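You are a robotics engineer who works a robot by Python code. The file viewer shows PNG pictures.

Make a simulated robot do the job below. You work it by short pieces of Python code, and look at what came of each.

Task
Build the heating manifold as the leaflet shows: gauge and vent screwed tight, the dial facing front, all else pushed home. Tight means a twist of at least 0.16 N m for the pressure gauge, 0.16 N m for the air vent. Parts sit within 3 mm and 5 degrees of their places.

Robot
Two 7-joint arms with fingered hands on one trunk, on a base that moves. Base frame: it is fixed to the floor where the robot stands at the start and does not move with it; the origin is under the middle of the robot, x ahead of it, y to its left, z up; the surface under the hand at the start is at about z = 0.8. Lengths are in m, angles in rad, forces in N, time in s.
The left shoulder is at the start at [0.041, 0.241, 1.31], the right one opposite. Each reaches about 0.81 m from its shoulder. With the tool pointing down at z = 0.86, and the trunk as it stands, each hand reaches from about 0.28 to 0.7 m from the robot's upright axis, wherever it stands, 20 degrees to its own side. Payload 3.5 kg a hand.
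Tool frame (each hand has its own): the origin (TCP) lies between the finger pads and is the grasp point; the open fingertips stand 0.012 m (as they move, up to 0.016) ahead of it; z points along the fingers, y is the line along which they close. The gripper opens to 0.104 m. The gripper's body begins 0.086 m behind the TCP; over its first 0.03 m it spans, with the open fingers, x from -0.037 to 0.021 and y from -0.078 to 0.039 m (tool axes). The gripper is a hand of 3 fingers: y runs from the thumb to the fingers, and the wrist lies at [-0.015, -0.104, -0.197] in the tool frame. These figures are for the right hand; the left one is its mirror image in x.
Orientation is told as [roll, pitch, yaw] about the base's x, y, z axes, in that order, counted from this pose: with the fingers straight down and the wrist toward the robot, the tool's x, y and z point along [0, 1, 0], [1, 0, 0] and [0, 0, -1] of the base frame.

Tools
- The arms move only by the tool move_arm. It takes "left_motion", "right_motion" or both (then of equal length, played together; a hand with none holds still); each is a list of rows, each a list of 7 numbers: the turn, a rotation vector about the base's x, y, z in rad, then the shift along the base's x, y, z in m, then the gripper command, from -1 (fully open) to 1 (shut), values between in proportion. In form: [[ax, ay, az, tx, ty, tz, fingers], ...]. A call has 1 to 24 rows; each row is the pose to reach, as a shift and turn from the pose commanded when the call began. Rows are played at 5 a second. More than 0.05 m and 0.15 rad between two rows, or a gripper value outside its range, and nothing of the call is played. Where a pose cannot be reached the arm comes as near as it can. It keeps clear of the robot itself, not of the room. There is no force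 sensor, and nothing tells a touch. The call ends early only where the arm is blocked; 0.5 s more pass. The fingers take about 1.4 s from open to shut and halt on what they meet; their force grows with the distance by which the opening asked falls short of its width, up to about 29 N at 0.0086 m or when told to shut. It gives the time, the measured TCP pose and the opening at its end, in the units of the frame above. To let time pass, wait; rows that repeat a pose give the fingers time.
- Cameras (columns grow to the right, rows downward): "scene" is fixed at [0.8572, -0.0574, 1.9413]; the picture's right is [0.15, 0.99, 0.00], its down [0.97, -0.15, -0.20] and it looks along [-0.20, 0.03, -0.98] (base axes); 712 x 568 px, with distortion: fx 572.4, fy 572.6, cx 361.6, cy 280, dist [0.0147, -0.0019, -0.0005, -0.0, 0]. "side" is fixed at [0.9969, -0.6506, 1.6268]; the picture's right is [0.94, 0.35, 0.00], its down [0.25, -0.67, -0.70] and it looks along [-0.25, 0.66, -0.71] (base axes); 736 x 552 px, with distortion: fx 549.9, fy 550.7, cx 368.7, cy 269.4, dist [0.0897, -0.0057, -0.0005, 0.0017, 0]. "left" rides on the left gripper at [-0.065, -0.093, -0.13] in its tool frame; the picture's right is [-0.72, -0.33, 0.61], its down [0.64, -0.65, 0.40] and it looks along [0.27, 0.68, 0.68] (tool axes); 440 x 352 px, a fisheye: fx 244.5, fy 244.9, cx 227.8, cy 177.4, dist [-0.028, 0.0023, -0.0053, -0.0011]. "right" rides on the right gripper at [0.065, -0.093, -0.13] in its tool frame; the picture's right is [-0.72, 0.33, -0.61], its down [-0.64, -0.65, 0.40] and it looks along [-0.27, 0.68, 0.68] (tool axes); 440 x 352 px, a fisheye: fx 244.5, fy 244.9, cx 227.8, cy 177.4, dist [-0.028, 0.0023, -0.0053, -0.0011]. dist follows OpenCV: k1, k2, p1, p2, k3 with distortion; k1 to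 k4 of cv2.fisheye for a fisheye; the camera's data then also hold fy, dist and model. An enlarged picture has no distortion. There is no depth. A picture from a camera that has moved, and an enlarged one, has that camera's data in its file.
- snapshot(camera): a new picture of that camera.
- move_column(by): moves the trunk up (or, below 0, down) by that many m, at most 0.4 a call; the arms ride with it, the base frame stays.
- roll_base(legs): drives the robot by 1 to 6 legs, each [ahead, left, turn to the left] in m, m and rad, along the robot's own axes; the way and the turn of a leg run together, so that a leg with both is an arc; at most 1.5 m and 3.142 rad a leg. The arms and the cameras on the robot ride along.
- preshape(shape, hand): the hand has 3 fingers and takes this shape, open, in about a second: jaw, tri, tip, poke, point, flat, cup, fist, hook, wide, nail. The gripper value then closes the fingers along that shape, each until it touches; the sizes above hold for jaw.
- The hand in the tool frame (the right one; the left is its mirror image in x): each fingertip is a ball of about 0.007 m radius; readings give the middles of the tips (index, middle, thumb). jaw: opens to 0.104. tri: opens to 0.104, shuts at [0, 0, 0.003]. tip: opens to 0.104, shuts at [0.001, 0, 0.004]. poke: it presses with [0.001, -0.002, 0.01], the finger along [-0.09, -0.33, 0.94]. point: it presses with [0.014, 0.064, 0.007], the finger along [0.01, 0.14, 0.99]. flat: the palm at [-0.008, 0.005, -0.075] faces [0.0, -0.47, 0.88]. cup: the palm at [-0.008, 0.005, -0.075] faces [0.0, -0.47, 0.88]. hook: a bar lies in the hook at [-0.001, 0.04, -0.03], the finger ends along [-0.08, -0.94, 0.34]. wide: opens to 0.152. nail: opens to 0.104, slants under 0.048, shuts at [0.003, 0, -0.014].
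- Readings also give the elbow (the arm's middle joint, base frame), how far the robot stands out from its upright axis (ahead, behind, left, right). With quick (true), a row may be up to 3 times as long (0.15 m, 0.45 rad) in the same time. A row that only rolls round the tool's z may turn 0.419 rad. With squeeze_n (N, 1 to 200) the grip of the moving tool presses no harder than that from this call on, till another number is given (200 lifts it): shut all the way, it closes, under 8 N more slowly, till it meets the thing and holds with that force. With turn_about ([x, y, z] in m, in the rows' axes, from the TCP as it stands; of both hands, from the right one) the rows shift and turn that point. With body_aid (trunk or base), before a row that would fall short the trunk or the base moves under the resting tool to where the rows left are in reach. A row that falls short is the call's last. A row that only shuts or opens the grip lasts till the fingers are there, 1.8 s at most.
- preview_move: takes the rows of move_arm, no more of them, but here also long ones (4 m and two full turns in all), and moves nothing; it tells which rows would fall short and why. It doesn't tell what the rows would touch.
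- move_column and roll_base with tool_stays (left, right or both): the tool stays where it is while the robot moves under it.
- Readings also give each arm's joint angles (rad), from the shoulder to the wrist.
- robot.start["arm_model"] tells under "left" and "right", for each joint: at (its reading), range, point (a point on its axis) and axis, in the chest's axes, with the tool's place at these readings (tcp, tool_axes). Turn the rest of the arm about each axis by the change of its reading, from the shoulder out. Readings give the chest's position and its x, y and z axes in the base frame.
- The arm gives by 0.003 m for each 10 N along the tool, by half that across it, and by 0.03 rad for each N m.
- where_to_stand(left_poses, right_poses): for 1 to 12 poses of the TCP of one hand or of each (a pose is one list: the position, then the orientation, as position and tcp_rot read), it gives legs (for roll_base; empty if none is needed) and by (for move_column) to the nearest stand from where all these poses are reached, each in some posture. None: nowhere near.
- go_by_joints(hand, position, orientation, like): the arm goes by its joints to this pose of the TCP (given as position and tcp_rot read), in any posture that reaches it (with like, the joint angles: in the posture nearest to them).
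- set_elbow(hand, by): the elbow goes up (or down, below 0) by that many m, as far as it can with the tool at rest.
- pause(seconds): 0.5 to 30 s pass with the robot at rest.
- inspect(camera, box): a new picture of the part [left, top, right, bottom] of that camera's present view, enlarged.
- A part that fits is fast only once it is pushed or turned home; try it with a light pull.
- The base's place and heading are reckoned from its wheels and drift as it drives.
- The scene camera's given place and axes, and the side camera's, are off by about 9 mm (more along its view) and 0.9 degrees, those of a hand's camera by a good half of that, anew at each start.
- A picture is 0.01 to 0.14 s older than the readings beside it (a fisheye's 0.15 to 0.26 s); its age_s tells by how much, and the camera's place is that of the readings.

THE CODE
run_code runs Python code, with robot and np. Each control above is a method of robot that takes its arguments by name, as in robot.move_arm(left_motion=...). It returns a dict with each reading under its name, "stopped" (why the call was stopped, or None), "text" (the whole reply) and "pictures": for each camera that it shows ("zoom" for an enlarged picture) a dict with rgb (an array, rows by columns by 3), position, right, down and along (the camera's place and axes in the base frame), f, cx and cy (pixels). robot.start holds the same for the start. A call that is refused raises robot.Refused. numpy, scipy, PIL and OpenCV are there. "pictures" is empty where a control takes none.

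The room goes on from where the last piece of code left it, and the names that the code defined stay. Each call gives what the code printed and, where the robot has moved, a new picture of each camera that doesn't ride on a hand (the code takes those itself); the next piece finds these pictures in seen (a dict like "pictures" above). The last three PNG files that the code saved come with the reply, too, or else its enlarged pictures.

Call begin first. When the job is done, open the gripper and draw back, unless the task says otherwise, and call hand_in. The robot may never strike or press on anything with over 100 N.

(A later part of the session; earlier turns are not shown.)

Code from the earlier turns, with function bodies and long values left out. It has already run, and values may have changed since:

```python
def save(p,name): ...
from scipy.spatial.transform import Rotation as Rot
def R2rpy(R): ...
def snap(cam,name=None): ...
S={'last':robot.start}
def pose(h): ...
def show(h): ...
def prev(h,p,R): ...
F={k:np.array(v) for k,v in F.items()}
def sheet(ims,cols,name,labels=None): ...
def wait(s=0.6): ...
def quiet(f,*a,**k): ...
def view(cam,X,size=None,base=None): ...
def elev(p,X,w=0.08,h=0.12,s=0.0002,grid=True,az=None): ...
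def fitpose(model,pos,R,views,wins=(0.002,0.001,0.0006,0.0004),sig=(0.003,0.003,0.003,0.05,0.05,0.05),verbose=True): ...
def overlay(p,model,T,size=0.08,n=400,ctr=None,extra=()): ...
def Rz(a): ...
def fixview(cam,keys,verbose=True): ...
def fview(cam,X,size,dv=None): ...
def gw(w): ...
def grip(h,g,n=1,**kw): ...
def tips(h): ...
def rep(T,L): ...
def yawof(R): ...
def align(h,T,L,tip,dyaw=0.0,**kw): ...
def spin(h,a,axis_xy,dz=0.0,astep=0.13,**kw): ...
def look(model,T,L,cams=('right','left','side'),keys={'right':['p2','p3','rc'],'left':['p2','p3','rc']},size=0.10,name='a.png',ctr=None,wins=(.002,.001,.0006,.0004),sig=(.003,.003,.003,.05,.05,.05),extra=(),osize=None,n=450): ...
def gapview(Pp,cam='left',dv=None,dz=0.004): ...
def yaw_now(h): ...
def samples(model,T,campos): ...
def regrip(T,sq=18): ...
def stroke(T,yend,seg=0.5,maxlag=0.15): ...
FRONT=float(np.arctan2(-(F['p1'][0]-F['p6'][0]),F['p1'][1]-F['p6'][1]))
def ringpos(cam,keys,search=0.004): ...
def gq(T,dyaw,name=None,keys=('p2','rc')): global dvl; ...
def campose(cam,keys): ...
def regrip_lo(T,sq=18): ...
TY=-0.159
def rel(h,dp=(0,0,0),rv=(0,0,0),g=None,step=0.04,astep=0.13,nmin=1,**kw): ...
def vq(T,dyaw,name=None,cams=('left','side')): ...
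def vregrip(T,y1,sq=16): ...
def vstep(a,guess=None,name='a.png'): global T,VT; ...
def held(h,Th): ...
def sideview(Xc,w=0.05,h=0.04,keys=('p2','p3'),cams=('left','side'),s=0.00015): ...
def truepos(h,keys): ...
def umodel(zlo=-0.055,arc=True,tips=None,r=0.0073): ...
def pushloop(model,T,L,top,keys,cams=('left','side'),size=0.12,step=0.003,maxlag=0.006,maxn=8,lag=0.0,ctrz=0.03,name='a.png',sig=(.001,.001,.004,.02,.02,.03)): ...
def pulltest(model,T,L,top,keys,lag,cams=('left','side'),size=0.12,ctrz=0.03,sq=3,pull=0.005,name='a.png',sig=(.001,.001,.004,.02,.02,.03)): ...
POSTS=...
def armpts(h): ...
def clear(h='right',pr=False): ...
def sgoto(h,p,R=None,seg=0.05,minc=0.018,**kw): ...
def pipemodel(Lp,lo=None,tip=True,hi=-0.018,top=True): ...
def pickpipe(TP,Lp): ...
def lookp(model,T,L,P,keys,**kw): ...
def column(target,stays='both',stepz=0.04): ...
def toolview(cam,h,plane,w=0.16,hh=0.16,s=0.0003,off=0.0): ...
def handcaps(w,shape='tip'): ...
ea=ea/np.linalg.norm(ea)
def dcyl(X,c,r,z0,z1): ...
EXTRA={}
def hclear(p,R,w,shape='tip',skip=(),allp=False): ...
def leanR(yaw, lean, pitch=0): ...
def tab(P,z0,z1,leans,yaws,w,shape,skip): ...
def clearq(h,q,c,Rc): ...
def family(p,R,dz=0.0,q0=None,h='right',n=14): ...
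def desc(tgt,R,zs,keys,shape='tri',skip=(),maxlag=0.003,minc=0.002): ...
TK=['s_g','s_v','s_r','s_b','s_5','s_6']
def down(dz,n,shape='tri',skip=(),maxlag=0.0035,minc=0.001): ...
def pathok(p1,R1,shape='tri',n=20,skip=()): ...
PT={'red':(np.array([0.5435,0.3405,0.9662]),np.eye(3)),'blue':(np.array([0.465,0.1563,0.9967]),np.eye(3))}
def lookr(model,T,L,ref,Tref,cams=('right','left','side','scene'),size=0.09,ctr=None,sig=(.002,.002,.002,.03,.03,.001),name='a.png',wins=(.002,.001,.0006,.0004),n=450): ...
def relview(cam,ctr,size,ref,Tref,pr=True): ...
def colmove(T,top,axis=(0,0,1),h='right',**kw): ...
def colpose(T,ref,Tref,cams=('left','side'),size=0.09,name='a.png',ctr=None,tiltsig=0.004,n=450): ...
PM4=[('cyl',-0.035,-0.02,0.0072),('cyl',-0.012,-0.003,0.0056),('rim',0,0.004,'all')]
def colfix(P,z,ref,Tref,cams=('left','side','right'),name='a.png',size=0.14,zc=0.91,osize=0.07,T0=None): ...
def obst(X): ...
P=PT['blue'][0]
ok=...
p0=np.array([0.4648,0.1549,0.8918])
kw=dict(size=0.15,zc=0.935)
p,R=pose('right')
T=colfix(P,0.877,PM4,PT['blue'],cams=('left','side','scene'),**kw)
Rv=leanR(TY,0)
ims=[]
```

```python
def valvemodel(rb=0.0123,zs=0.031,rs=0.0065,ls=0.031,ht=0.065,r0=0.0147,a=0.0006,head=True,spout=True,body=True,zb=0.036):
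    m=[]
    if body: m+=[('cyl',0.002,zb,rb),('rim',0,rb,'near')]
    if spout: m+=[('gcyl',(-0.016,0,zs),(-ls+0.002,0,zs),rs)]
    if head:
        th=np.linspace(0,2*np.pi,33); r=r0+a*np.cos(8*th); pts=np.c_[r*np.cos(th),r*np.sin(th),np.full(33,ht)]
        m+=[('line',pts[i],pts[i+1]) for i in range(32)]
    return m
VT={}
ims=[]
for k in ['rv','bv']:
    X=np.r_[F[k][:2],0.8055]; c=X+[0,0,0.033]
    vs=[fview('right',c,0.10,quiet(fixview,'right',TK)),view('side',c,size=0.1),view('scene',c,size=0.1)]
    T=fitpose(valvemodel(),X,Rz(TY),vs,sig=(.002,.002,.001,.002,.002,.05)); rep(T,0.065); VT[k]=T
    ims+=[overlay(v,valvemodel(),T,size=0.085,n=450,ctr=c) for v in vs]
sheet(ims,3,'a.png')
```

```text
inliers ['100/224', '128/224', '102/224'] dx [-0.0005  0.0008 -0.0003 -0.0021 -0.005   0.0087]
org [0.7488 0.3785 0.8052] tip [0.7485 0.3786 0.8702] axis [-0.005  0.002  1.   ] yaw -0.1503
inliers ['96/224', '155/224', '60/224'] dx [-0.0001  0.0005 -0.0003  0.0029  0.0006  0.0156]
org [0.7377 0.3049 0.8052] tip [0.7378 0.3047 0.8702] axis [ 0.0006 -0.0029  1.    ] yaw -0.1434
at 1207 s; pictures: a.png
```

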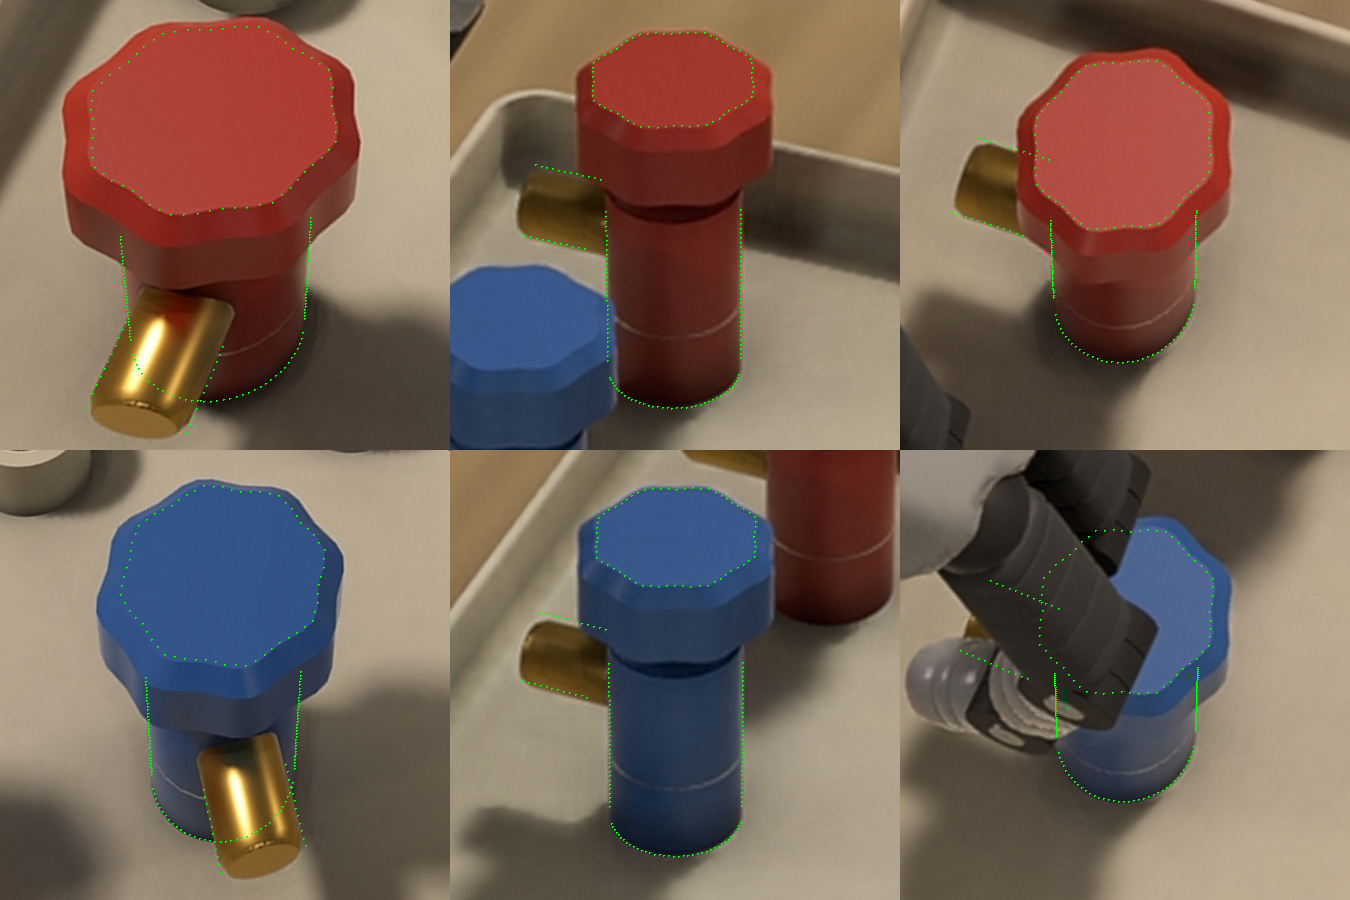

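```python
VM=valvemodel(rb=0.0122,zs=0.030,rs=0.006,r0=0.0146)
for k in ['rv','bv']:
    T=VT[k]; c=T[0]+[0,0,0.033]
    vs=[fview('right',c,0.10,quiet(fixview,'right',TK)),view('side',c,size=0.1)]+([view('scene',c,size=0.1)] if k=='rv' else [])
    T=fitpose(VM,T[0],Rz(yawof(T[1])),vs,sig=(.002,.002,.001,.002,.002,.05)); rep(T,0.065); VT[k]=T; F[k]=T[0]+[0,0,0.0653]
for k in ['rv','bv']:
    EXTRA[k]=(F[k],0.0185,0.853,0.871); EXTRA[k+'b']=(F[k],0.0125,0.8,0.853); EXTRA[k+'s']=(F[k]-0.023*np.array([np.cos(TY),np.sin(TY),0]),0.008,0.826,0.842)
yv=yawof(VT['rv'][1]); Rv=leanR(yv,0); tg=np.r_[F['rv'][:2],0.8638]-Rv[:,1]*0.0005
family(tg,Rv); print(hclear(tg,Rv,0.044,'tri',allp=True))
for dz in (0.04,0.09,0.13):
    for z in (1.008,1.045): family(np.r_[F['p2'][:2],z],leanR(FRONT,0),dz)
for dz in (0.09,0.13,0.17,0.21):
    for z in (1.039,1.075): family(np.r_[F['p5'][:2],z],leanR(FRONT,0),dz)
grip('right',gw(0.044),2)
sgoto('right',tg+[0,0,0.07],Rv,seg=0.04); sgoto('right',tg+[0,0,0.028],Rv,seg=0.02); wait(0.6); clear('right',True)
p,R=truepos('right',TK); print('true-target',p-tg,'read-target',pose('right')[0]-tg,Rot.from_matrix(R@Rv.T).as_rotvec()); tips('right')
snap('right','right.png')
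```

```text
inliers ['67/224', '134/224', '104/224'] dx [ 0.0001 -0.0001  0.0002 -0.0002 -0.0088 -0.0059]
org [0.749  0.3783 0.8054] tip [0.7484 0.3783 0.8704] axis [-0.0088  0.0002  1.    ] yaw -0.1562
inliers ['89/224', '140/224'] dx [-0.0001  0.0002 -0.0002  0.004  -0.0039  0.0075]
org [0.7376 0.3051 0.805 ] tip [0.7374 0.3049 0.87  ] axis [-0.0039 -0.004   1.    ] yaw -0.1358
 dz 0.00 near: 0.074 fore-red e [0.457 0.209 1.183] q [ 1.39  0.   -1.95  0.96  0.84 -0.88  1.42] | best 0.075 fore-gauge e [0.468 0.252 1.238] q [ 1.62 -0.18 -2.53  0.96  1.26 -0.61  1.65]
[(0.0041, 'thumb0', 'rv'), (0.011, 'thumb0', 'rvs'), (0.0117, 'thumb0', 'rvb'), (0.0372, 'thumb0', 'wall')]
 dz 0.04 near: 0.201 fore-red e [0.441 0.1   1.286] q [ 1.6   0.37 -1.91  2.16  0.77 -1.64  2.13] | best 0.201 fore-red e [0.441 0.1   1.286] q [ 1.6   0.37 -1.91  2.16  0.77 -1.64  2.13]
 dz 0.04 near: 0.232 fore-blue e [0.441 0.096 1.312] q [ 1.69  0.38 -1.86  2.2   0.88 -1.66  2.12] | best 0.236 fore-red e [0.443 0.103 1.334] q [ 1.77  0.36 -1.93  2.2   0.92 -1.6   2.17]
 dz 0.09 near: 0.202 fore-red e [0.438 0.105 1.302] q [ 1.49  0.35 -1.98  2.08  0.64 -1.59  2.15] | best 0.202 fore-red e [0.438 0.105 1.302] q [ 1.49  0.35 -1.98  2.08  0.64 -1.59  2.15]
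 dz 0.09 near: 0.236 fore-red e [0.441 0.101 1.327] q [ 1.57  0.37 -1.93  2.14  0.74 -1.63  2.14] | best 0.236 fore-red e [0.441 0.101 1.327] q [ 1.57  0.37 -1.93  2.14  0.74 -1.63  2.14]
 dz 0.13 near: 0.202 fore-red e [0.434 0.11  1.316] q [ 1.4   0.34 -2.02  1.99  0.55 -1.54  2.16] | best 0.202 fore-red e [0.434 0.11  1.316] q [ 1.4   0.34 -2.02  1.99  0.55 -1.54  2.16]
 dz 0.13 near: 0.236 fore-red e [0.438 0.105 1.34 ] q [ 1.49  0.35 -1.98  2.07  0.63 -1.59  2.15] | best 0.236 fore-red e [0.438 0.105 1.34 ] q [ 1.49  0.35 -1.98  2.07  0.63 -1.59  2.15]
 dz 0.09 no ik
 dz 0.09 no ik
 dz 0.13 near: 0.202 fore-blue e [ 0.279 -0.051  1.363] q [ 1.52  1.1  -2.19  2.42  0.28 -1.33  1.94] | best 0.202 fore-blue e [ 0.174 -0.023  1.23 ] q [ 0.22  1.02 -0.72  2.42  0.19 -1.49  1.3 ]
 dz 0.13 no ik
 dz 0.17 near: 0.202 fore-blue e [ 0.29  -0.043  1.383] q [ 1.42  1.04 -2.21  2.32  0.17 -1.29  2.01] | best 0.202 fore-blue e [ 0.164 -0.012  1.255] q [ 0.15  0.97 -0.74  2.32  0.09 -1.39  1.3 ]
 dz 0.17 near: 0.235 fore-blue e [ 0.28  -0.051  1.401] q [ 1.51  1.1  -2.2   2.41  0.27 -1.33  1.95] | best 0.235 fore-blue e [ 0.173 -0.022  1.269] q [ 0.21  1.01 -0.72  2.41  0.18 -1.48  1.3 ]
 dz 0.21 near: 0.202 fore-blue e [ 0.3   -0.033  1.402] q [ 1.32  0.98 -2.22  2.2   0.09 -1.25  2.08] | best 0.202 fore-blue e [ 0.3   -0.033  1.402] q [ 1.32  0.98 -2.22  2.2   0.09 -1.25  2.08]
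 dz 0.21 near: 0.235 fore-blue e [ 0.291 -0.042  1.421] q [ 1.41  1.04 -2.21  2.31  0.17 -1.29  2.02] | best 0.235 fore-blue e [ 0.163 -0.011  1.293] q [ 0.14  0.96 -0.74  2.31  0.08 -1.38  1.3 ]
min clearance 0.104
min clearance 0.074
clearance 0.074 hand-gauge elbow [0.4624 0.1968 1.1991] wrist [0.6425 0.38   1.0879]
right fix ['s_g', 's_v', 's_r', 's_5', 's_6'] [-0.2143  0.2324 -0.0732 -0.2201  0.4055  1.6557] res 0.06789275027832758
true-target [-0.0008 -0.0013  0.0268] read-target [-0.0007 -0.0017  0.0269] [-0.0008 -0.0035 -0.0031]
tips [[0.0085, 0.0292, 0.0033], [-0.0089, 0.0297, 0.0043], [-0.0005, -0.0302, 0.0032]] w 0.0445
at 1213 s; pictures: scene, side, right.png
```

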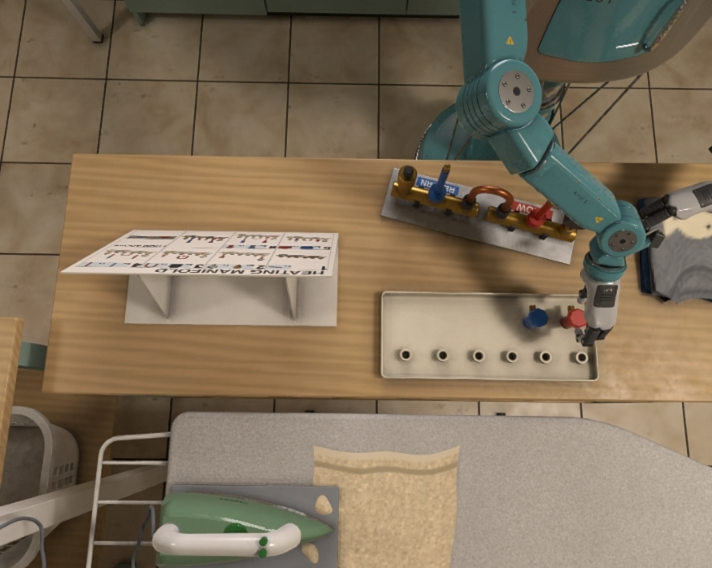

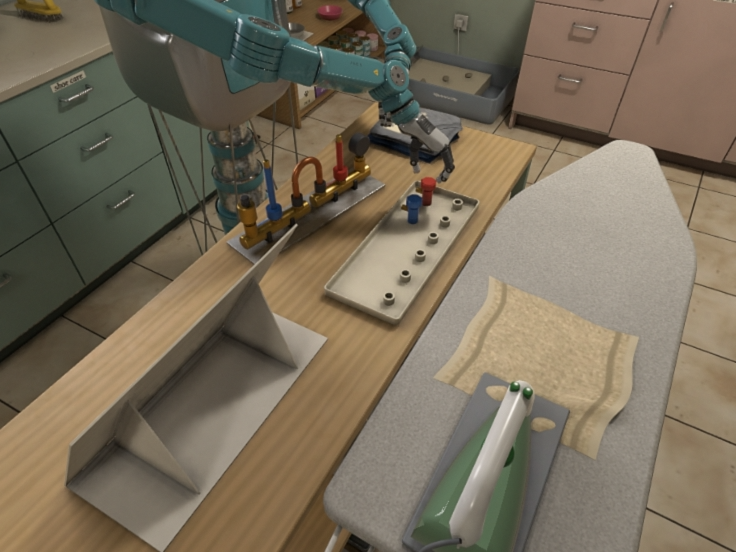

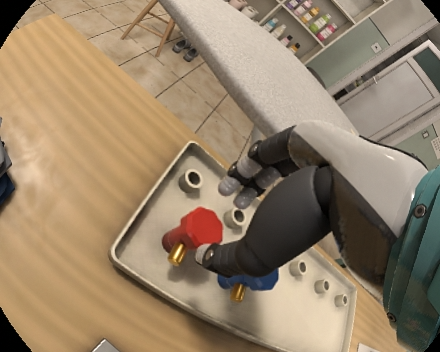

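```python
rel('right',[0.0008,0.0013,-0.006],step=0.004)
down(0.0208,3,minc=0.0,maxlag=0.004); wait(0.5)
grip('right',1.0,2,squeeze_n=4); wait(0.5); tips('right')
grip('right',1.0,2,squeeze_n=14); wait(0.5); tips('right')
rel('right',[0,0,0.03],step=0.005); wait(0.6); tips('right')
T=look(VM,(VT['rv'][0]+[0,0,0.03],VT['rv'][1]),0.065,cams=('right','side','scene'),keys={'right':TK},size=0.1,sig=(.003,.003,.003,.05,.05,.05))
p,R=quiet(truepos,'right',TK); Thv=[R.T@(T[0]-p),R.T@T[1]]; print('in hand',Thv[0],Thv[1][:,2])
```

```text
[0.7484 0.3804 0.8786] err [-0.8  1.2 -0.6] (0.0048, 'thumb0', 'rv') arm 0.067
[0.7495 0.3792 0.872 ] err [ 0.3  0.  -0.2] (0.004, 'mid0', 'rv') arm 0.064
[0.7501 0.3793 0.8658] err [0.9 0.1 0.5] (0.0034, 'thumb0', 'rv') arm 0.060
tips [[0.0089, 0.0213, 0.0032], [-0.0093, 0.0221, 0.0025], [0.0, -0.0243, 0.0029]] w 0.0331
tips [[0.0089, 0.0213, 0.0032], [-0.0093, 0.0215, 0.0041], [0.0, -0.0234, 0.0034]] w 0.0289
tips [[0.0089, 0.0213, 0.0032], [-0.0093, 0.0215, 0.0041], [-0.0001, -0.0224, 0.003]] w 0.0292
right fix ['s_g', 's_v', 's_r', 's_6'] [-0.1472  0.2806 -0.1952  1.1818  0.2389 -0.6084] res 0.09519974319086504
inliers ['100/224', '131/224', '58/224'] dx [-0.0001 -0.0002  0.0001  0.0115  0.0211  0.0167]
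org [0.7489 0.3782 0.8355] tip [0.7497 0.3774 0.9005] axis [ 0.0124 -0.0113  0.9999] yaw -0.1395
in hand [-0.0006 -0.0004  0.0606] [-0.009   0.0196 -0.9998]
at 1222 s; pictures: scene, side, a.png
```

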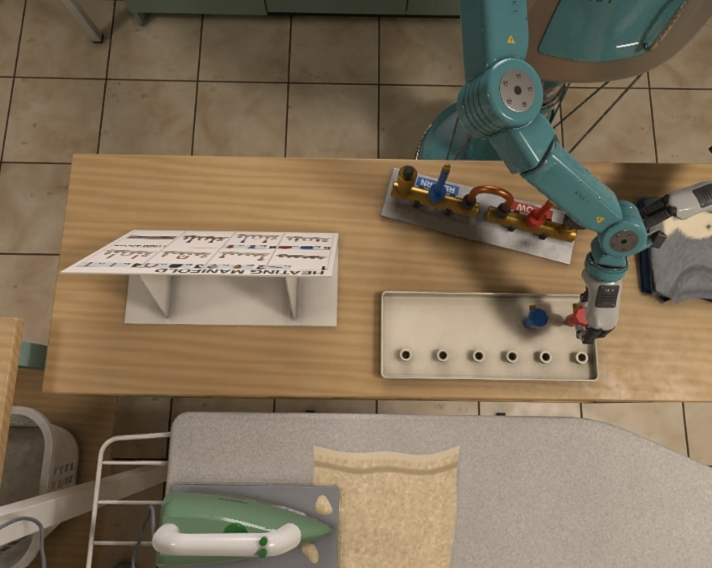

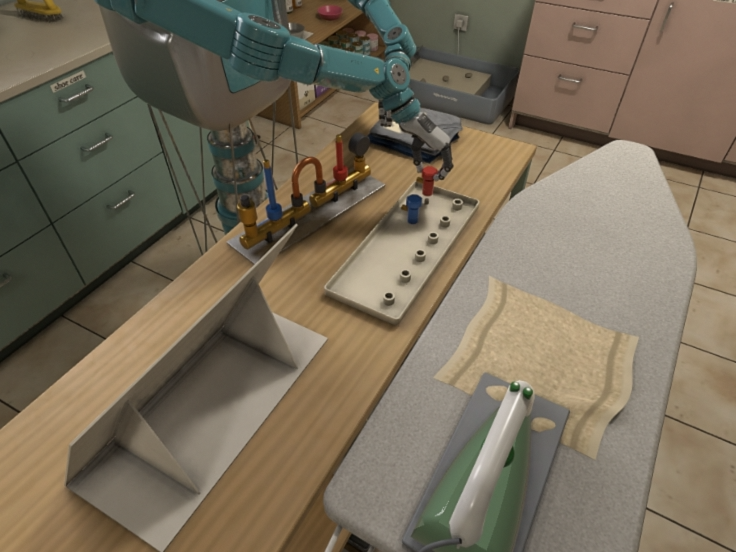

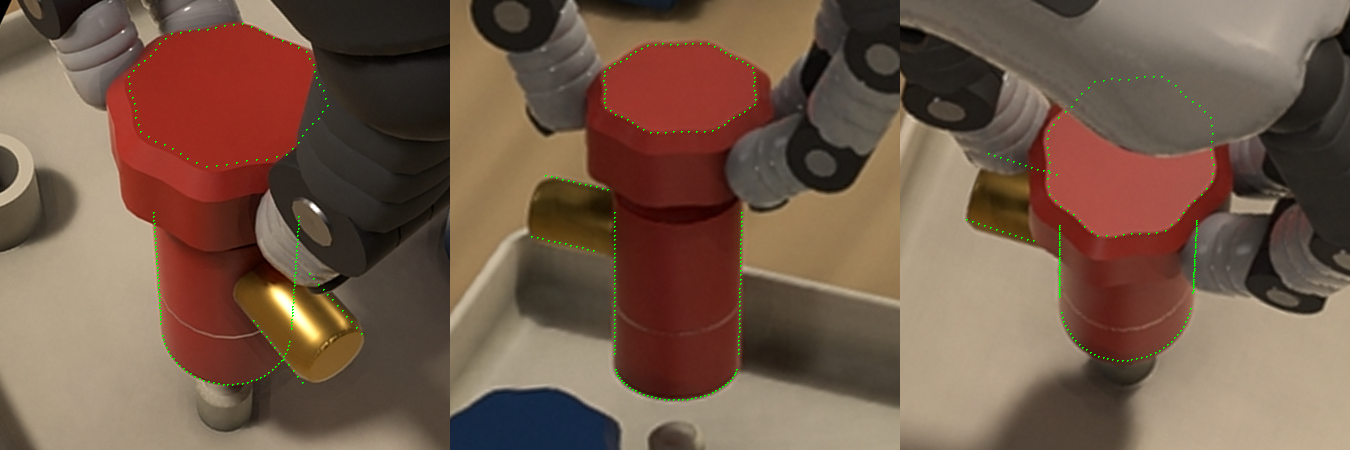

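```python
for k in ['rv','rvb','rvs']: EXTRA.pop(k)
p,R=pose('right')
sgoto('right',[0.735,0.36,1.06],R,seg=0.04)
column(1.35)
Rt=Rz(FRONT)@Thv[1].T
P=PT['red'][0]; tg=P+[0,0,0.012]-Rt@Thv[0]
print(tg,R2rpy(Rt),prev('right',tg+[0,0,0.02],Rt))
sgoto('right',tg+[0,0,0.02],Rt,seg=0.04); sgoto('right',tg,Rt); wait(0.6); show('right'); clear('right',True)
VMN=valvemodel(rb=0.0122,zs=0.030,rs=0.006,r0=0.0146,head=False)
def valpose(T,ref,Tref,cams=('left','side'),size=0.13,name='a.png',n=450,tiltsig=0.005,sig=.002):
    p,R=pose('right'); T0=held('right',Thv); c0=T0[0]+[0,0,0.033]; v=view('right',c0,size=0.1)
    T1=fitpose(VM,T0[0],T0[1],[v],wins=(.003,.002,.001,.0006,.0004),sig=(.002,.002,.002,.03,.03,.03),verbose=False)
    Thv[0]=R.T@(T1[0]-p); Thv[1]=R.T@T1[1]; print('right-cam bottom',T1[0],'axis',T1[1][:,2],'yaw %.3f'%yawof(T1[1]))
    ctr=Tref[0]+[0,0,0.012]
    vs=[x for x in [relview(c,ctr,size,ref,Tref,pr=False) for c in cams] if x is not None]
    md={i:(VM if (x['position']-T[0])[2]/np.linalg.norm(x['position']-T[0])>0.3 else VMN) for i,x in enumerate(vs)}
    T2=fitpose(md,T[0],T1[1],vs,sig=(sig,sig,sig*1.5,tiltsig,tiltsig,.01),wins=(.003,.002,.001,.0006,.0004))
    print('bottom',T2[0],'axis',T2[1][:,2],'yaw %.3f'%yawof(T2[1]),'offset mm',np.round((T2[0]-Tref[0])*1000,2),'tcp',S['last']['right_position'],'w',S['last']['right_grip_width'])
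    sheet([overlay(v,VM,T1,size=0.09,n=n,ctr=c0)]+[overlay(x,md[i],T2,size=size*0.95,n=n,ctr=ctr,extra=[(ref,Tref)]) for i,x in enumerate(vs)],3,name)
    return T2
PM5=pipemodel(0.1,lo=-0.05,tip=False)
T=valpose(held('right',Thv),PM5,PT['red'])
```

```text
min clearance 0.097
chest [0.1713, 0.4707, 1.3493]
clearance 0.200 hand-red elbow [0.449  0.1633 1.3358] wrist [0.6293 0.3618 1.2555]
[0.5433 0.3418 1.0388] [-0.009  -0.0196 -0.427 ] every row is in reach
right fingertips at the last pose, as now bent (base frame): [[0.567, 0.342, 1.055], [0.56, 0.326, 1.055], [0.523, 0.352, 1.055]]
min clearance 0.161
min clearance 0.146
right t 1234.5 pos [0.5438, 0.3415, 1.0385] rot [-0.007, -0.021, -0.43] w 0.0292 j [1.581, 0.33, -1.963, 2.089, 0.768, -1.602, 2.162] stop None
clearance 0.146 hand-red elbow [0.4322 0.1137 1.3313] wrist [0.4399 0.3762 1.2344]
right-cam bottom [0.5438 0.3442 0.9821] axis [-0.0169  0.0199  0.9997] yaw -0.390
inliers ['91/128', '163/224'] dx [0.0001 0.0011 0.0012 0.0176 0.0059 0.0219]
bottom [0.5443 0.3413 0.9791] axis [-0.0112  0.002   0.9999] yaw -0.368 offset mm [ 0.76  0.84 12.89] tcp [0.5438, 0.3415, 1.0385] w 0.0292
at 1234 s; pictures: scene, side, a.png
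```

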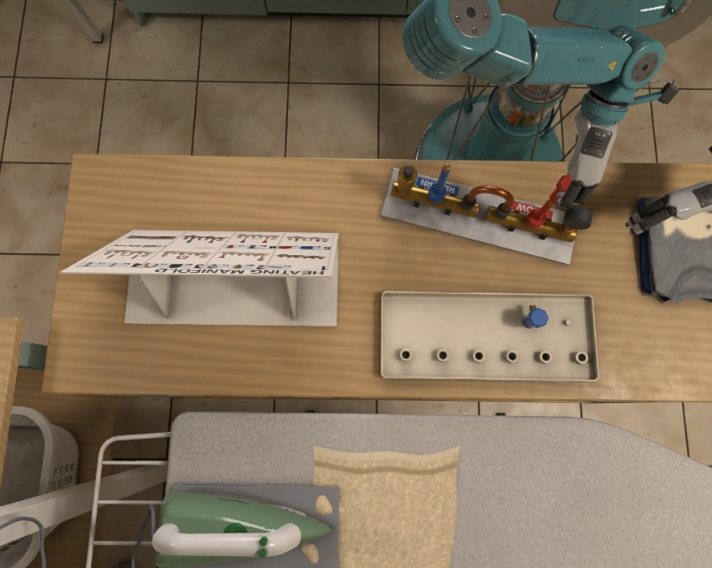

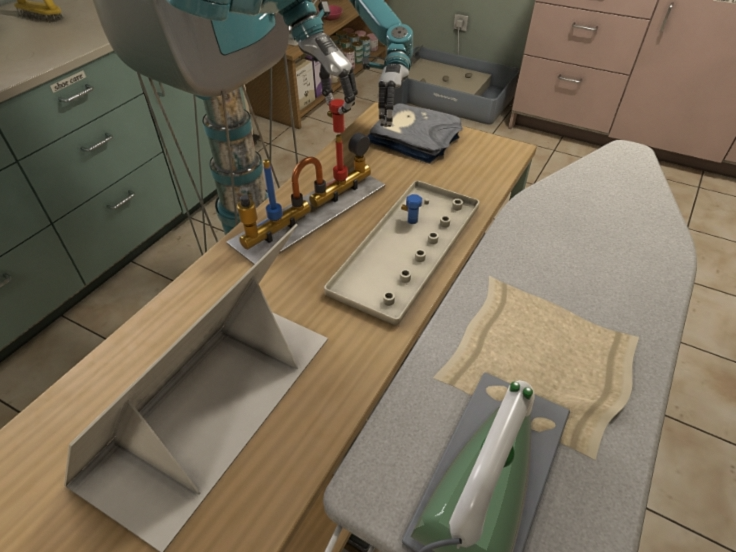

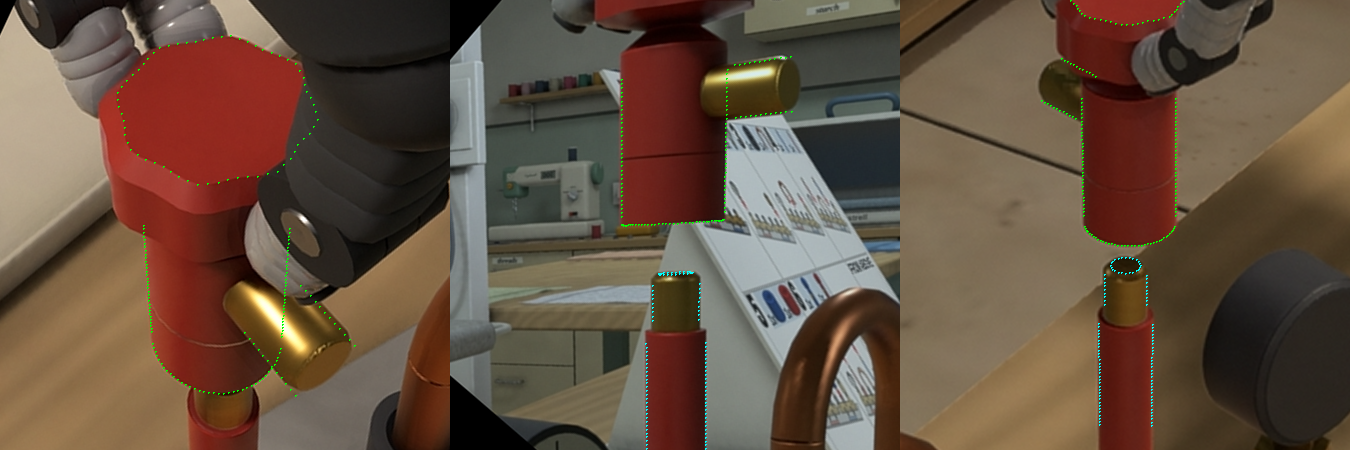

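```python
T=align('right',T,0.0,P+[0,0,0.004],dyaw=-0.018,step=0.003); wait(0.6)
T=valpose(T,PM5,PT['red'],cams=('left','side','scene'),size=0.15)
```

```text
right-cam bottom [0.5417 0.3482 0.9754] axis [0.0083 0.0093 0.9999] yaw -0.391
inliers ['94/128', '154/224', '91/224'] dx [ 0.0005 -0.0004 -0.0011 -0.0086 -0.0119  0.011 ]
bottom [0.544  0.3401 0.9691] axis [-0.0038  0.018   0.9998] yaw -0.380 offset mm [ 0.53 -0.41  2.85] tcp [0.5446, 0.3428, 1.0287] w 0.0286
at 1236 s; pictures: scene, side, a.png
```

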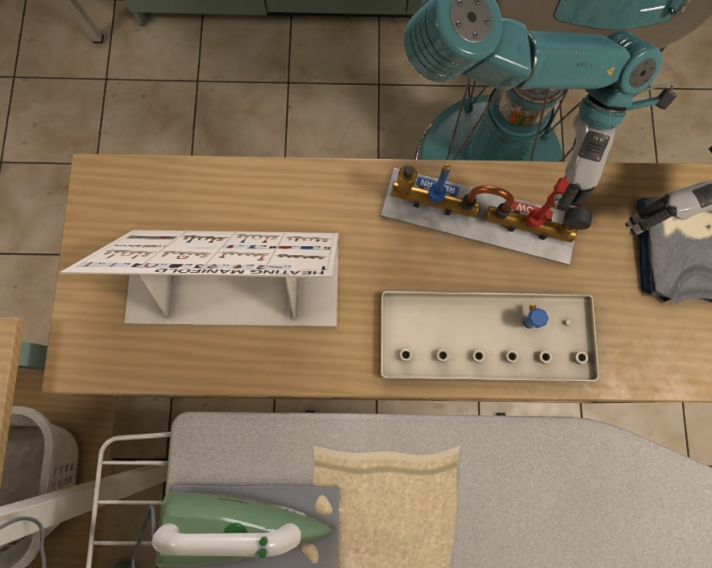

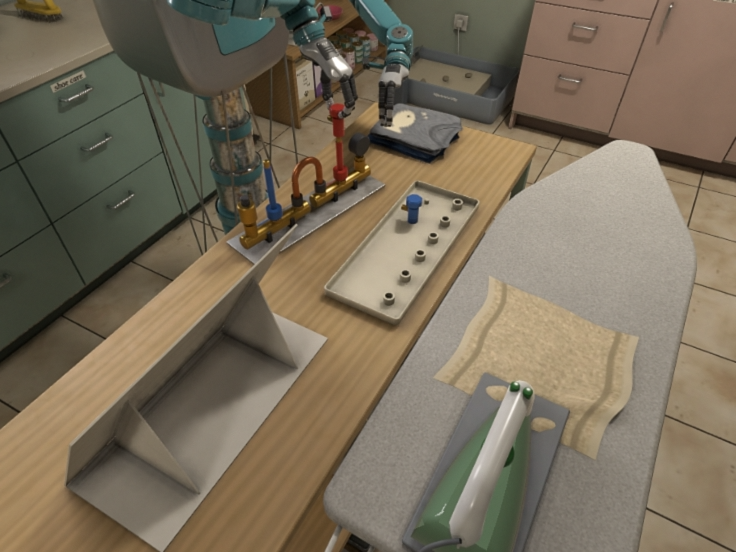

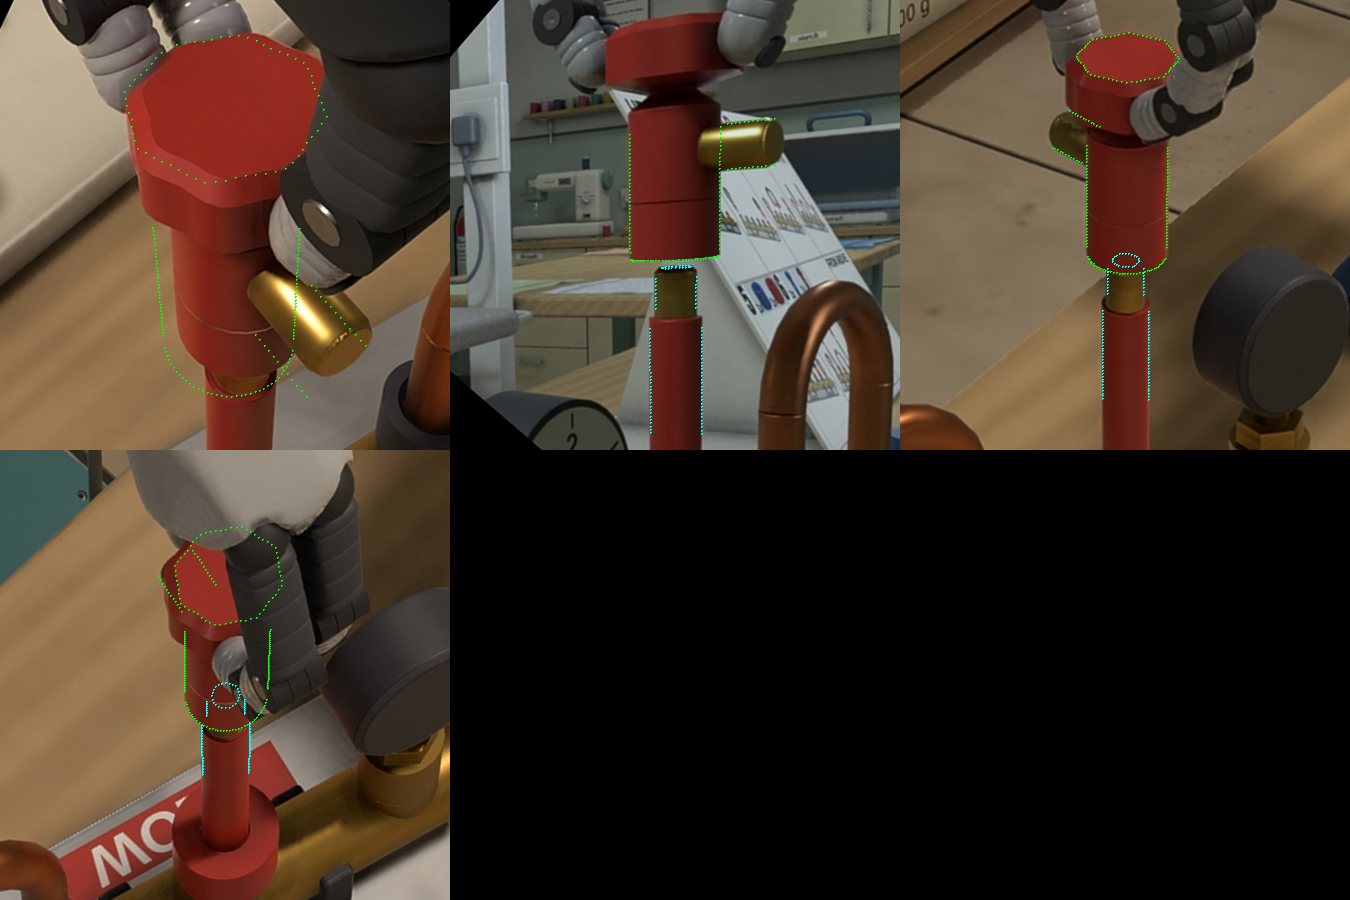

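```python
def valpose(T,ref,Tref,cams=('left','side','scene'),size=0.15,name='a.png',n=450,sig=(.001,.001,.003,.01,.01,.02)):
    ctr=Tref[0]+[0,0,0.01]
    vs=[x for x in [relview(c,ctr,size,ref,Tref,pr=False) for c in cams] if x is not None]
    md={i:(VM if (x['position']-T[0])[2]/np.linalg.norm(x['position']-T[0])>0.3 else VMN) for i,x in enumerate(vs)}
    T2=fitpose(md,T[0],T[1],vs,sig=sig,wins=(.003,.002,.001,.0006,.0004))
    print('bottom',T2[0],'axis',T2[1][:,2],'yaw %.3f'%yawof(T2[1]),'offset mm',np.round((T2[0]-Tref[0])*1000,2),'tcp',S['last']['right_position'],'w',S['last']['right_grip_width'])
    if name: sheet([overlay(x,md[i],T2,size=size*0.8,n=n,ctr=ctr,extra=[(ref,Tref)]) for i,x in enumerate(vs)],3,name)
    return T2
T=valpose(T,PM5,PT['red'],name=None)
T=align('right',T,0.0,P+[0,0,0.0022],dyaw=FRONT-yawof(T[1]),step=0.003); wait(0.6)
T=valpose(T,PM5,PT['red'],name='b.png')
PM6=[('cyl',-0.06,-0.022,0.0072)]
if np.linalg.norm((T[0]-P)[:2])<0.0012:
    d=P-T[0]; rel('right',[d[0],d[1],-0.001],step=0.002); rel('right',[0,0,-0.004],step=0.001); wait(0.6)
    T=valpose((T[0]+[d[0],d[1],-0.004],T[1]),PM6,PT['red'])
```

```text
inliers ['92/128', '152/224', '91/224'] dx [ 0.      0.     -0.0001 -0.0006 -0.0013  0.0022]
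bottom [0.544  0.3401 0.969 ] axis [-0.0051  0.0186  0.9998] yaw -0.378 offset mm [ 0.54 -0.38  2.77] tcp [0.5446, 0.3428, 1.0287] w 0.0286
inliers ['91/128', '157/224', '79/224'] dx [-0.      0.      0.0006  0.0017  0.0039  0.0022]
bottom [0.5435 0.3405 0.969 ] axis [ 0.0039 -0.0017  1.    ] yaw -0.402 offset mm [-0.    0.04  2.8 ] tcp [0.5454, 0.3412, 1.03] w 0.0286
inliers ['95/128', '146/224', '88/224'] dx [-0.0001 -0.0009 -0.0011 -0.0016 -0.0015 -0.0198]
bottom [0.5434 0.3396 0.9639] axis [ 0.0024 -0.0002  1.    ] yaw -0.422 offset mm [-0.13 -0.92 -2.32] tcp [0.5443, 0.3398, 1.024] w 0.0286
at 1239 s; pictures: scene, side, b.png, a.png
```

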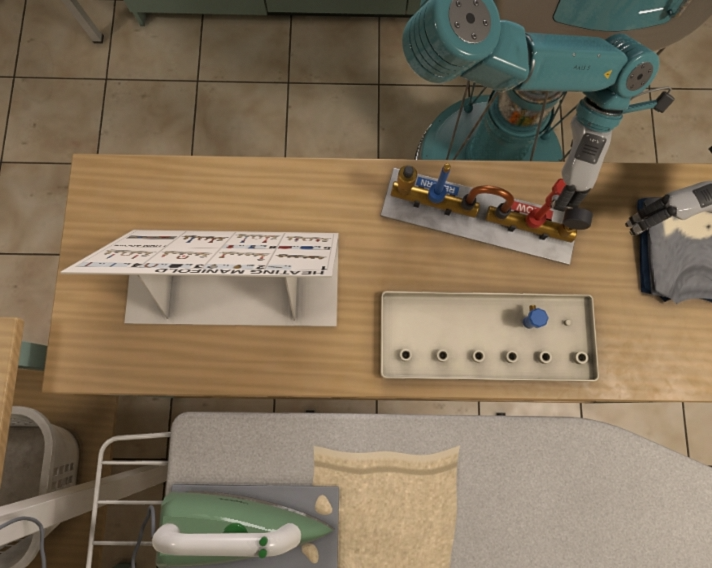

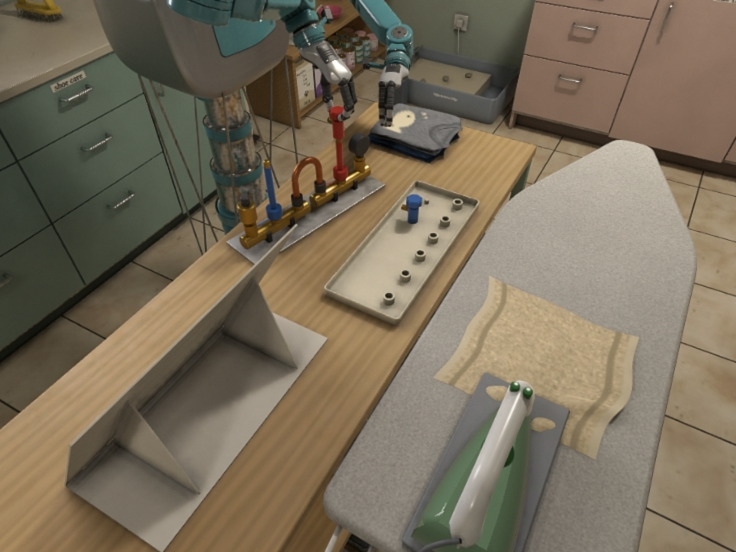

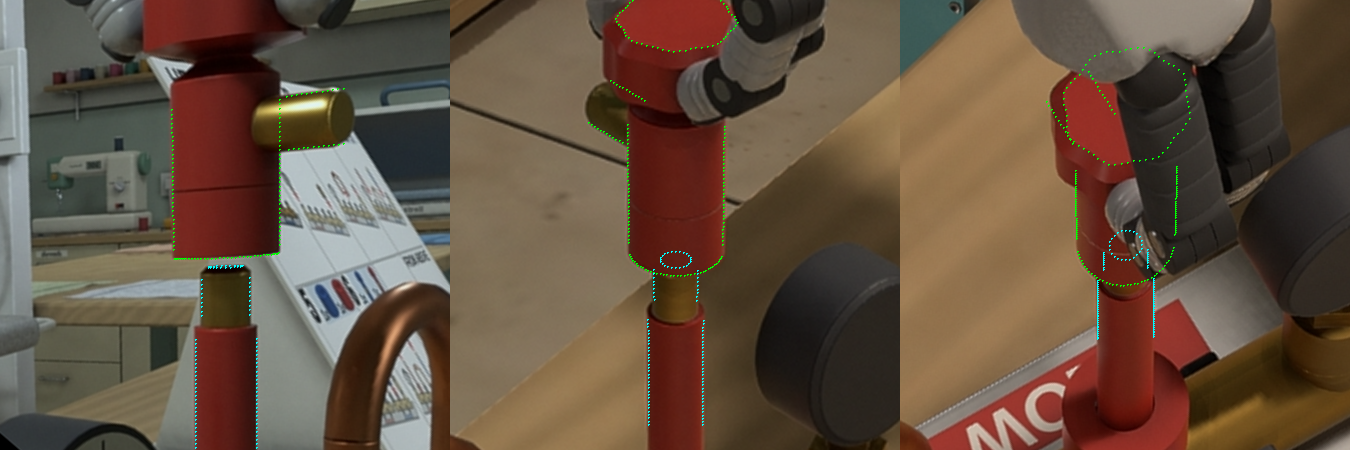

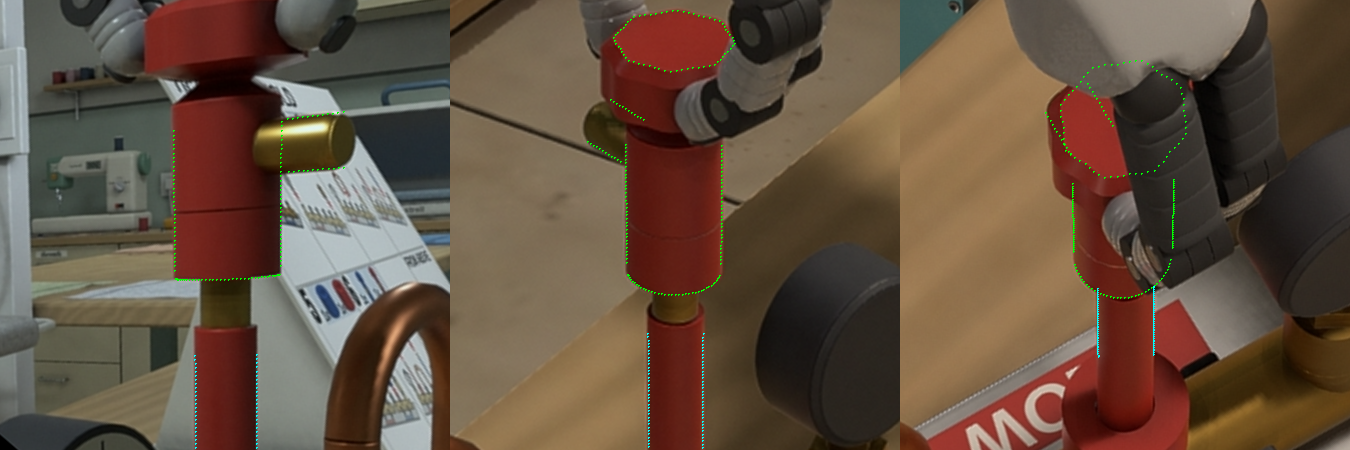

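```python
def vpush(T,P,Tref,lag=0.0,step=0.003,maxlag=0.005,maxn=9,**kw):
    for i in range(maxn):
        z0=T[0][2]; d=np.clip((P-T[0])[:2]*0.5,-0.0004,0.0004) if lag<0.001 else np.zeros(2)
        rel('right',[d[0],d[1],-step],step=0.001); wait(0.5)
        T=valpose((T[0]+[0,0,-step/2],T[1]),PM6,Tref,**kw); lag+=step-(z0-T[0][2]); print('   depth %.4f lag %.4f'%(P[2]-T[0][2],lag))
        if lag>maxlag: break
    return T,lag
rel('right',[0.0001,0.0005,0],[0,0,0.008])
T,lag=vpush(T,P,PT['red'])
```

```text
inliers ['90/128', '147/224', '78/224'] dx [ 0.0002  0.001  -0.0016  0.0046  0.0055  0.0261]
bottom [0.5435 0.3406 0.9607] axis [ 0.008  -0.0047  1.    ] yaw -0.396 offset mm [ 0.04  0.13 -5.46] tcp [0.5452, 0.3415, 1.0207] w 0.0279
   depth 0.0055 lag -0.0001
inliers ['84/128', '142/224', '75/224'] dx [ 0.0001 -0.0001 -0.0017  0.0013  0.0023  0.0095]
bottom [0.5437 0.3406 0.9575] axis [ 0.0103 -0.0059  0.9999] yaw -0.386 offset mm [ 0.18  0.07 -8.65] tcp [0.5444, 0.3405, 1.0179] w 0.0279
   depth 0.0087 lag -0.0003
inliers ['89/128', '138/224', '80/224'] dx [-0.0003  0.0001 -0.0011 -0.0078 -0.001  -0.0214]
bottom [0.5434 0.3407 0.9549] axis [0.0093 0.0018 1.    ] yaw -0.408 offset mm [ -0.11   0.17 -11.25] tcp [0.5435, 0.3416, 1.0149] w 0.0284
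   depth 0.0113 lag 0.0001
inliers ['82/128', '139/224', '80/224'] dx [ 0.0001  0.     -0.0017  0.0051 -0.0008 -0.0007]
bottom [0.5435 0.3407 0.9517] axis [ 0.0085 -0.0033  1.    ] yaw -0.408 offset mm [ -0.02   0.18 -14.46] tcp [0.544, 0.3408, 1.0109] w 0.0284
   depth 0.0145 lag -0.0001
inliers ['74/128', '140/224', '79/224'] dx [ 0.0001 -0.0002  0.0009 -0.0014 -0.0096  0.0148]
bottom [0.5436 0.3404 0.9511] axis [-0.0011 -0.0018  1.    ] yaw -0.394 offset mm [  0.11  -0.05 -15.09] tcp [0.5443, 0.3403, 1.01] w 0.0293
   depth 0.0151 lag 0.0022
inliers ['81/128', '100/224', '62/224'] dx [-0.0002  0.0004  0.0006 -0.009  -0.0063 -0.0268]
bottom [0.5434 0.3408 0.9502] axis [-0.0073  0.0073  0.9999] yaw -0.420 offset mm [ -0.08   0.33 -15.97] tcp [0.5445, 0.3404, 1.0095] w 0.0297
   depth 0.0160 lag 0.0043
inliers ['77/128', '111/224', '54/224'] dx [0.     0.0001 0.0015 0.0002 0.0041 0.0014]
bottom [0.5435 0.341  0.9503] axis [-0.0033  0.0071  1.    ] yaw -0.419 offset mm [ -0.05   0.46 -15.95] tcp [0.5454, 0.3408, 1.0085] w 0.0306
   depth 0.0159 lag 0.0074
at 1250 s; pictures: scene, side, a.png
```

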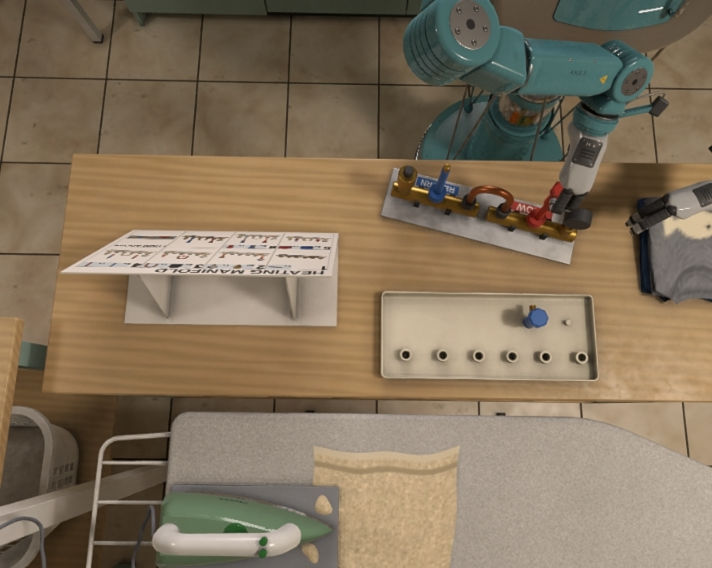

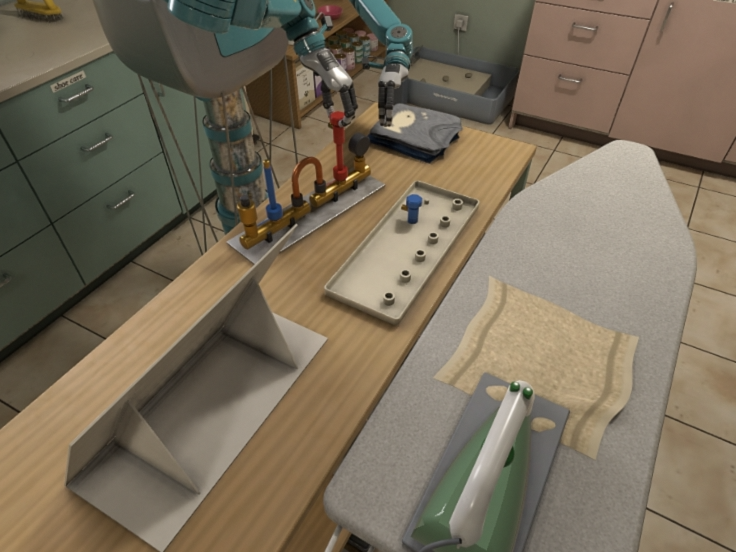

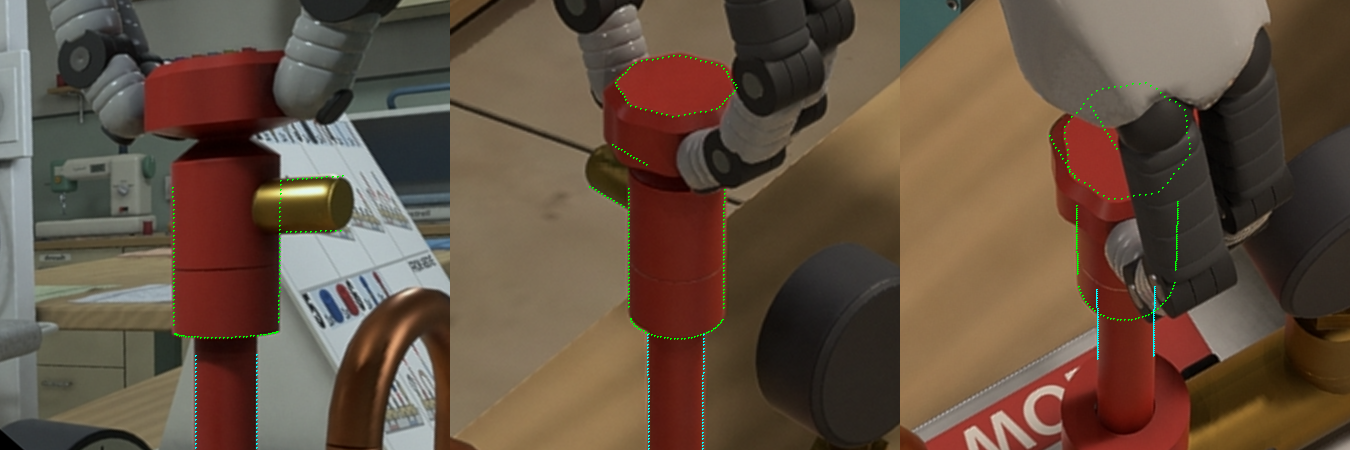

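```python
rel('right',[0,0,0.006],step=0.002); grip('right',1.0,2,squeeze_n=3); wait(0.5)
T=valpose(T,PM6,PT['red'],name=None)
rel('right',[0,0,0.005],step=0.001); wait(0.6)
T=valpose(T,PM6,PT['red'],name='b.png')
if P[2]-T[0][2]>0.0153:
    rel('right',[0,0,-0.002],step=0.001)
    grip('right',gw(0.046),3); wait(0.6); tips('right')
    rel('right',[0,0,0.05],step=0.01); wait(0.5)
    Rv=leanR(-0.14,0)
    POSTS['red']=(0.5435,0.3405,1.016,0.019); EXTRA['redv']=(F['p2'],0.019,0.949,1.016)
    print(pathok([0.68,0.30,1.06],Rv)); sgoto('right',[0.68,0.30,1.06],Rv,seg=0.04); wait(0.5)
    T=valpose(T,PM6,PT['red']); VT['red_final']=T
```

```text
inliers ['70/128', '122/224', '56/224'] dx [-0.     -0.0002  0.0002 -0.0008 -0.0048 -0.0028]
bottom [0.5434 0.3408 0.9505] axis [-0.0081  0.0079  0.9999] yaw -0.422 offset mm [ -0.09   0.29 -15.71] tcp [0.5439, 0.3409, 1.0103] w 0.0308
inliers ['84/128', '143/224', '84/224'] dx [ 0.0001 -0.0006  0.001   0.0115  0.0052  0.0302]
bottom [0.5435 0.3402 0.9515] axis [-0.003  -0.0038  1.    ] yaw -0.391 offset mm [  0.04  -0.27 -14.74] tcp [0.5438, 0.3406, 1.013] w 0.0291
at 1254 s; pictures: scene, side, b.png
```

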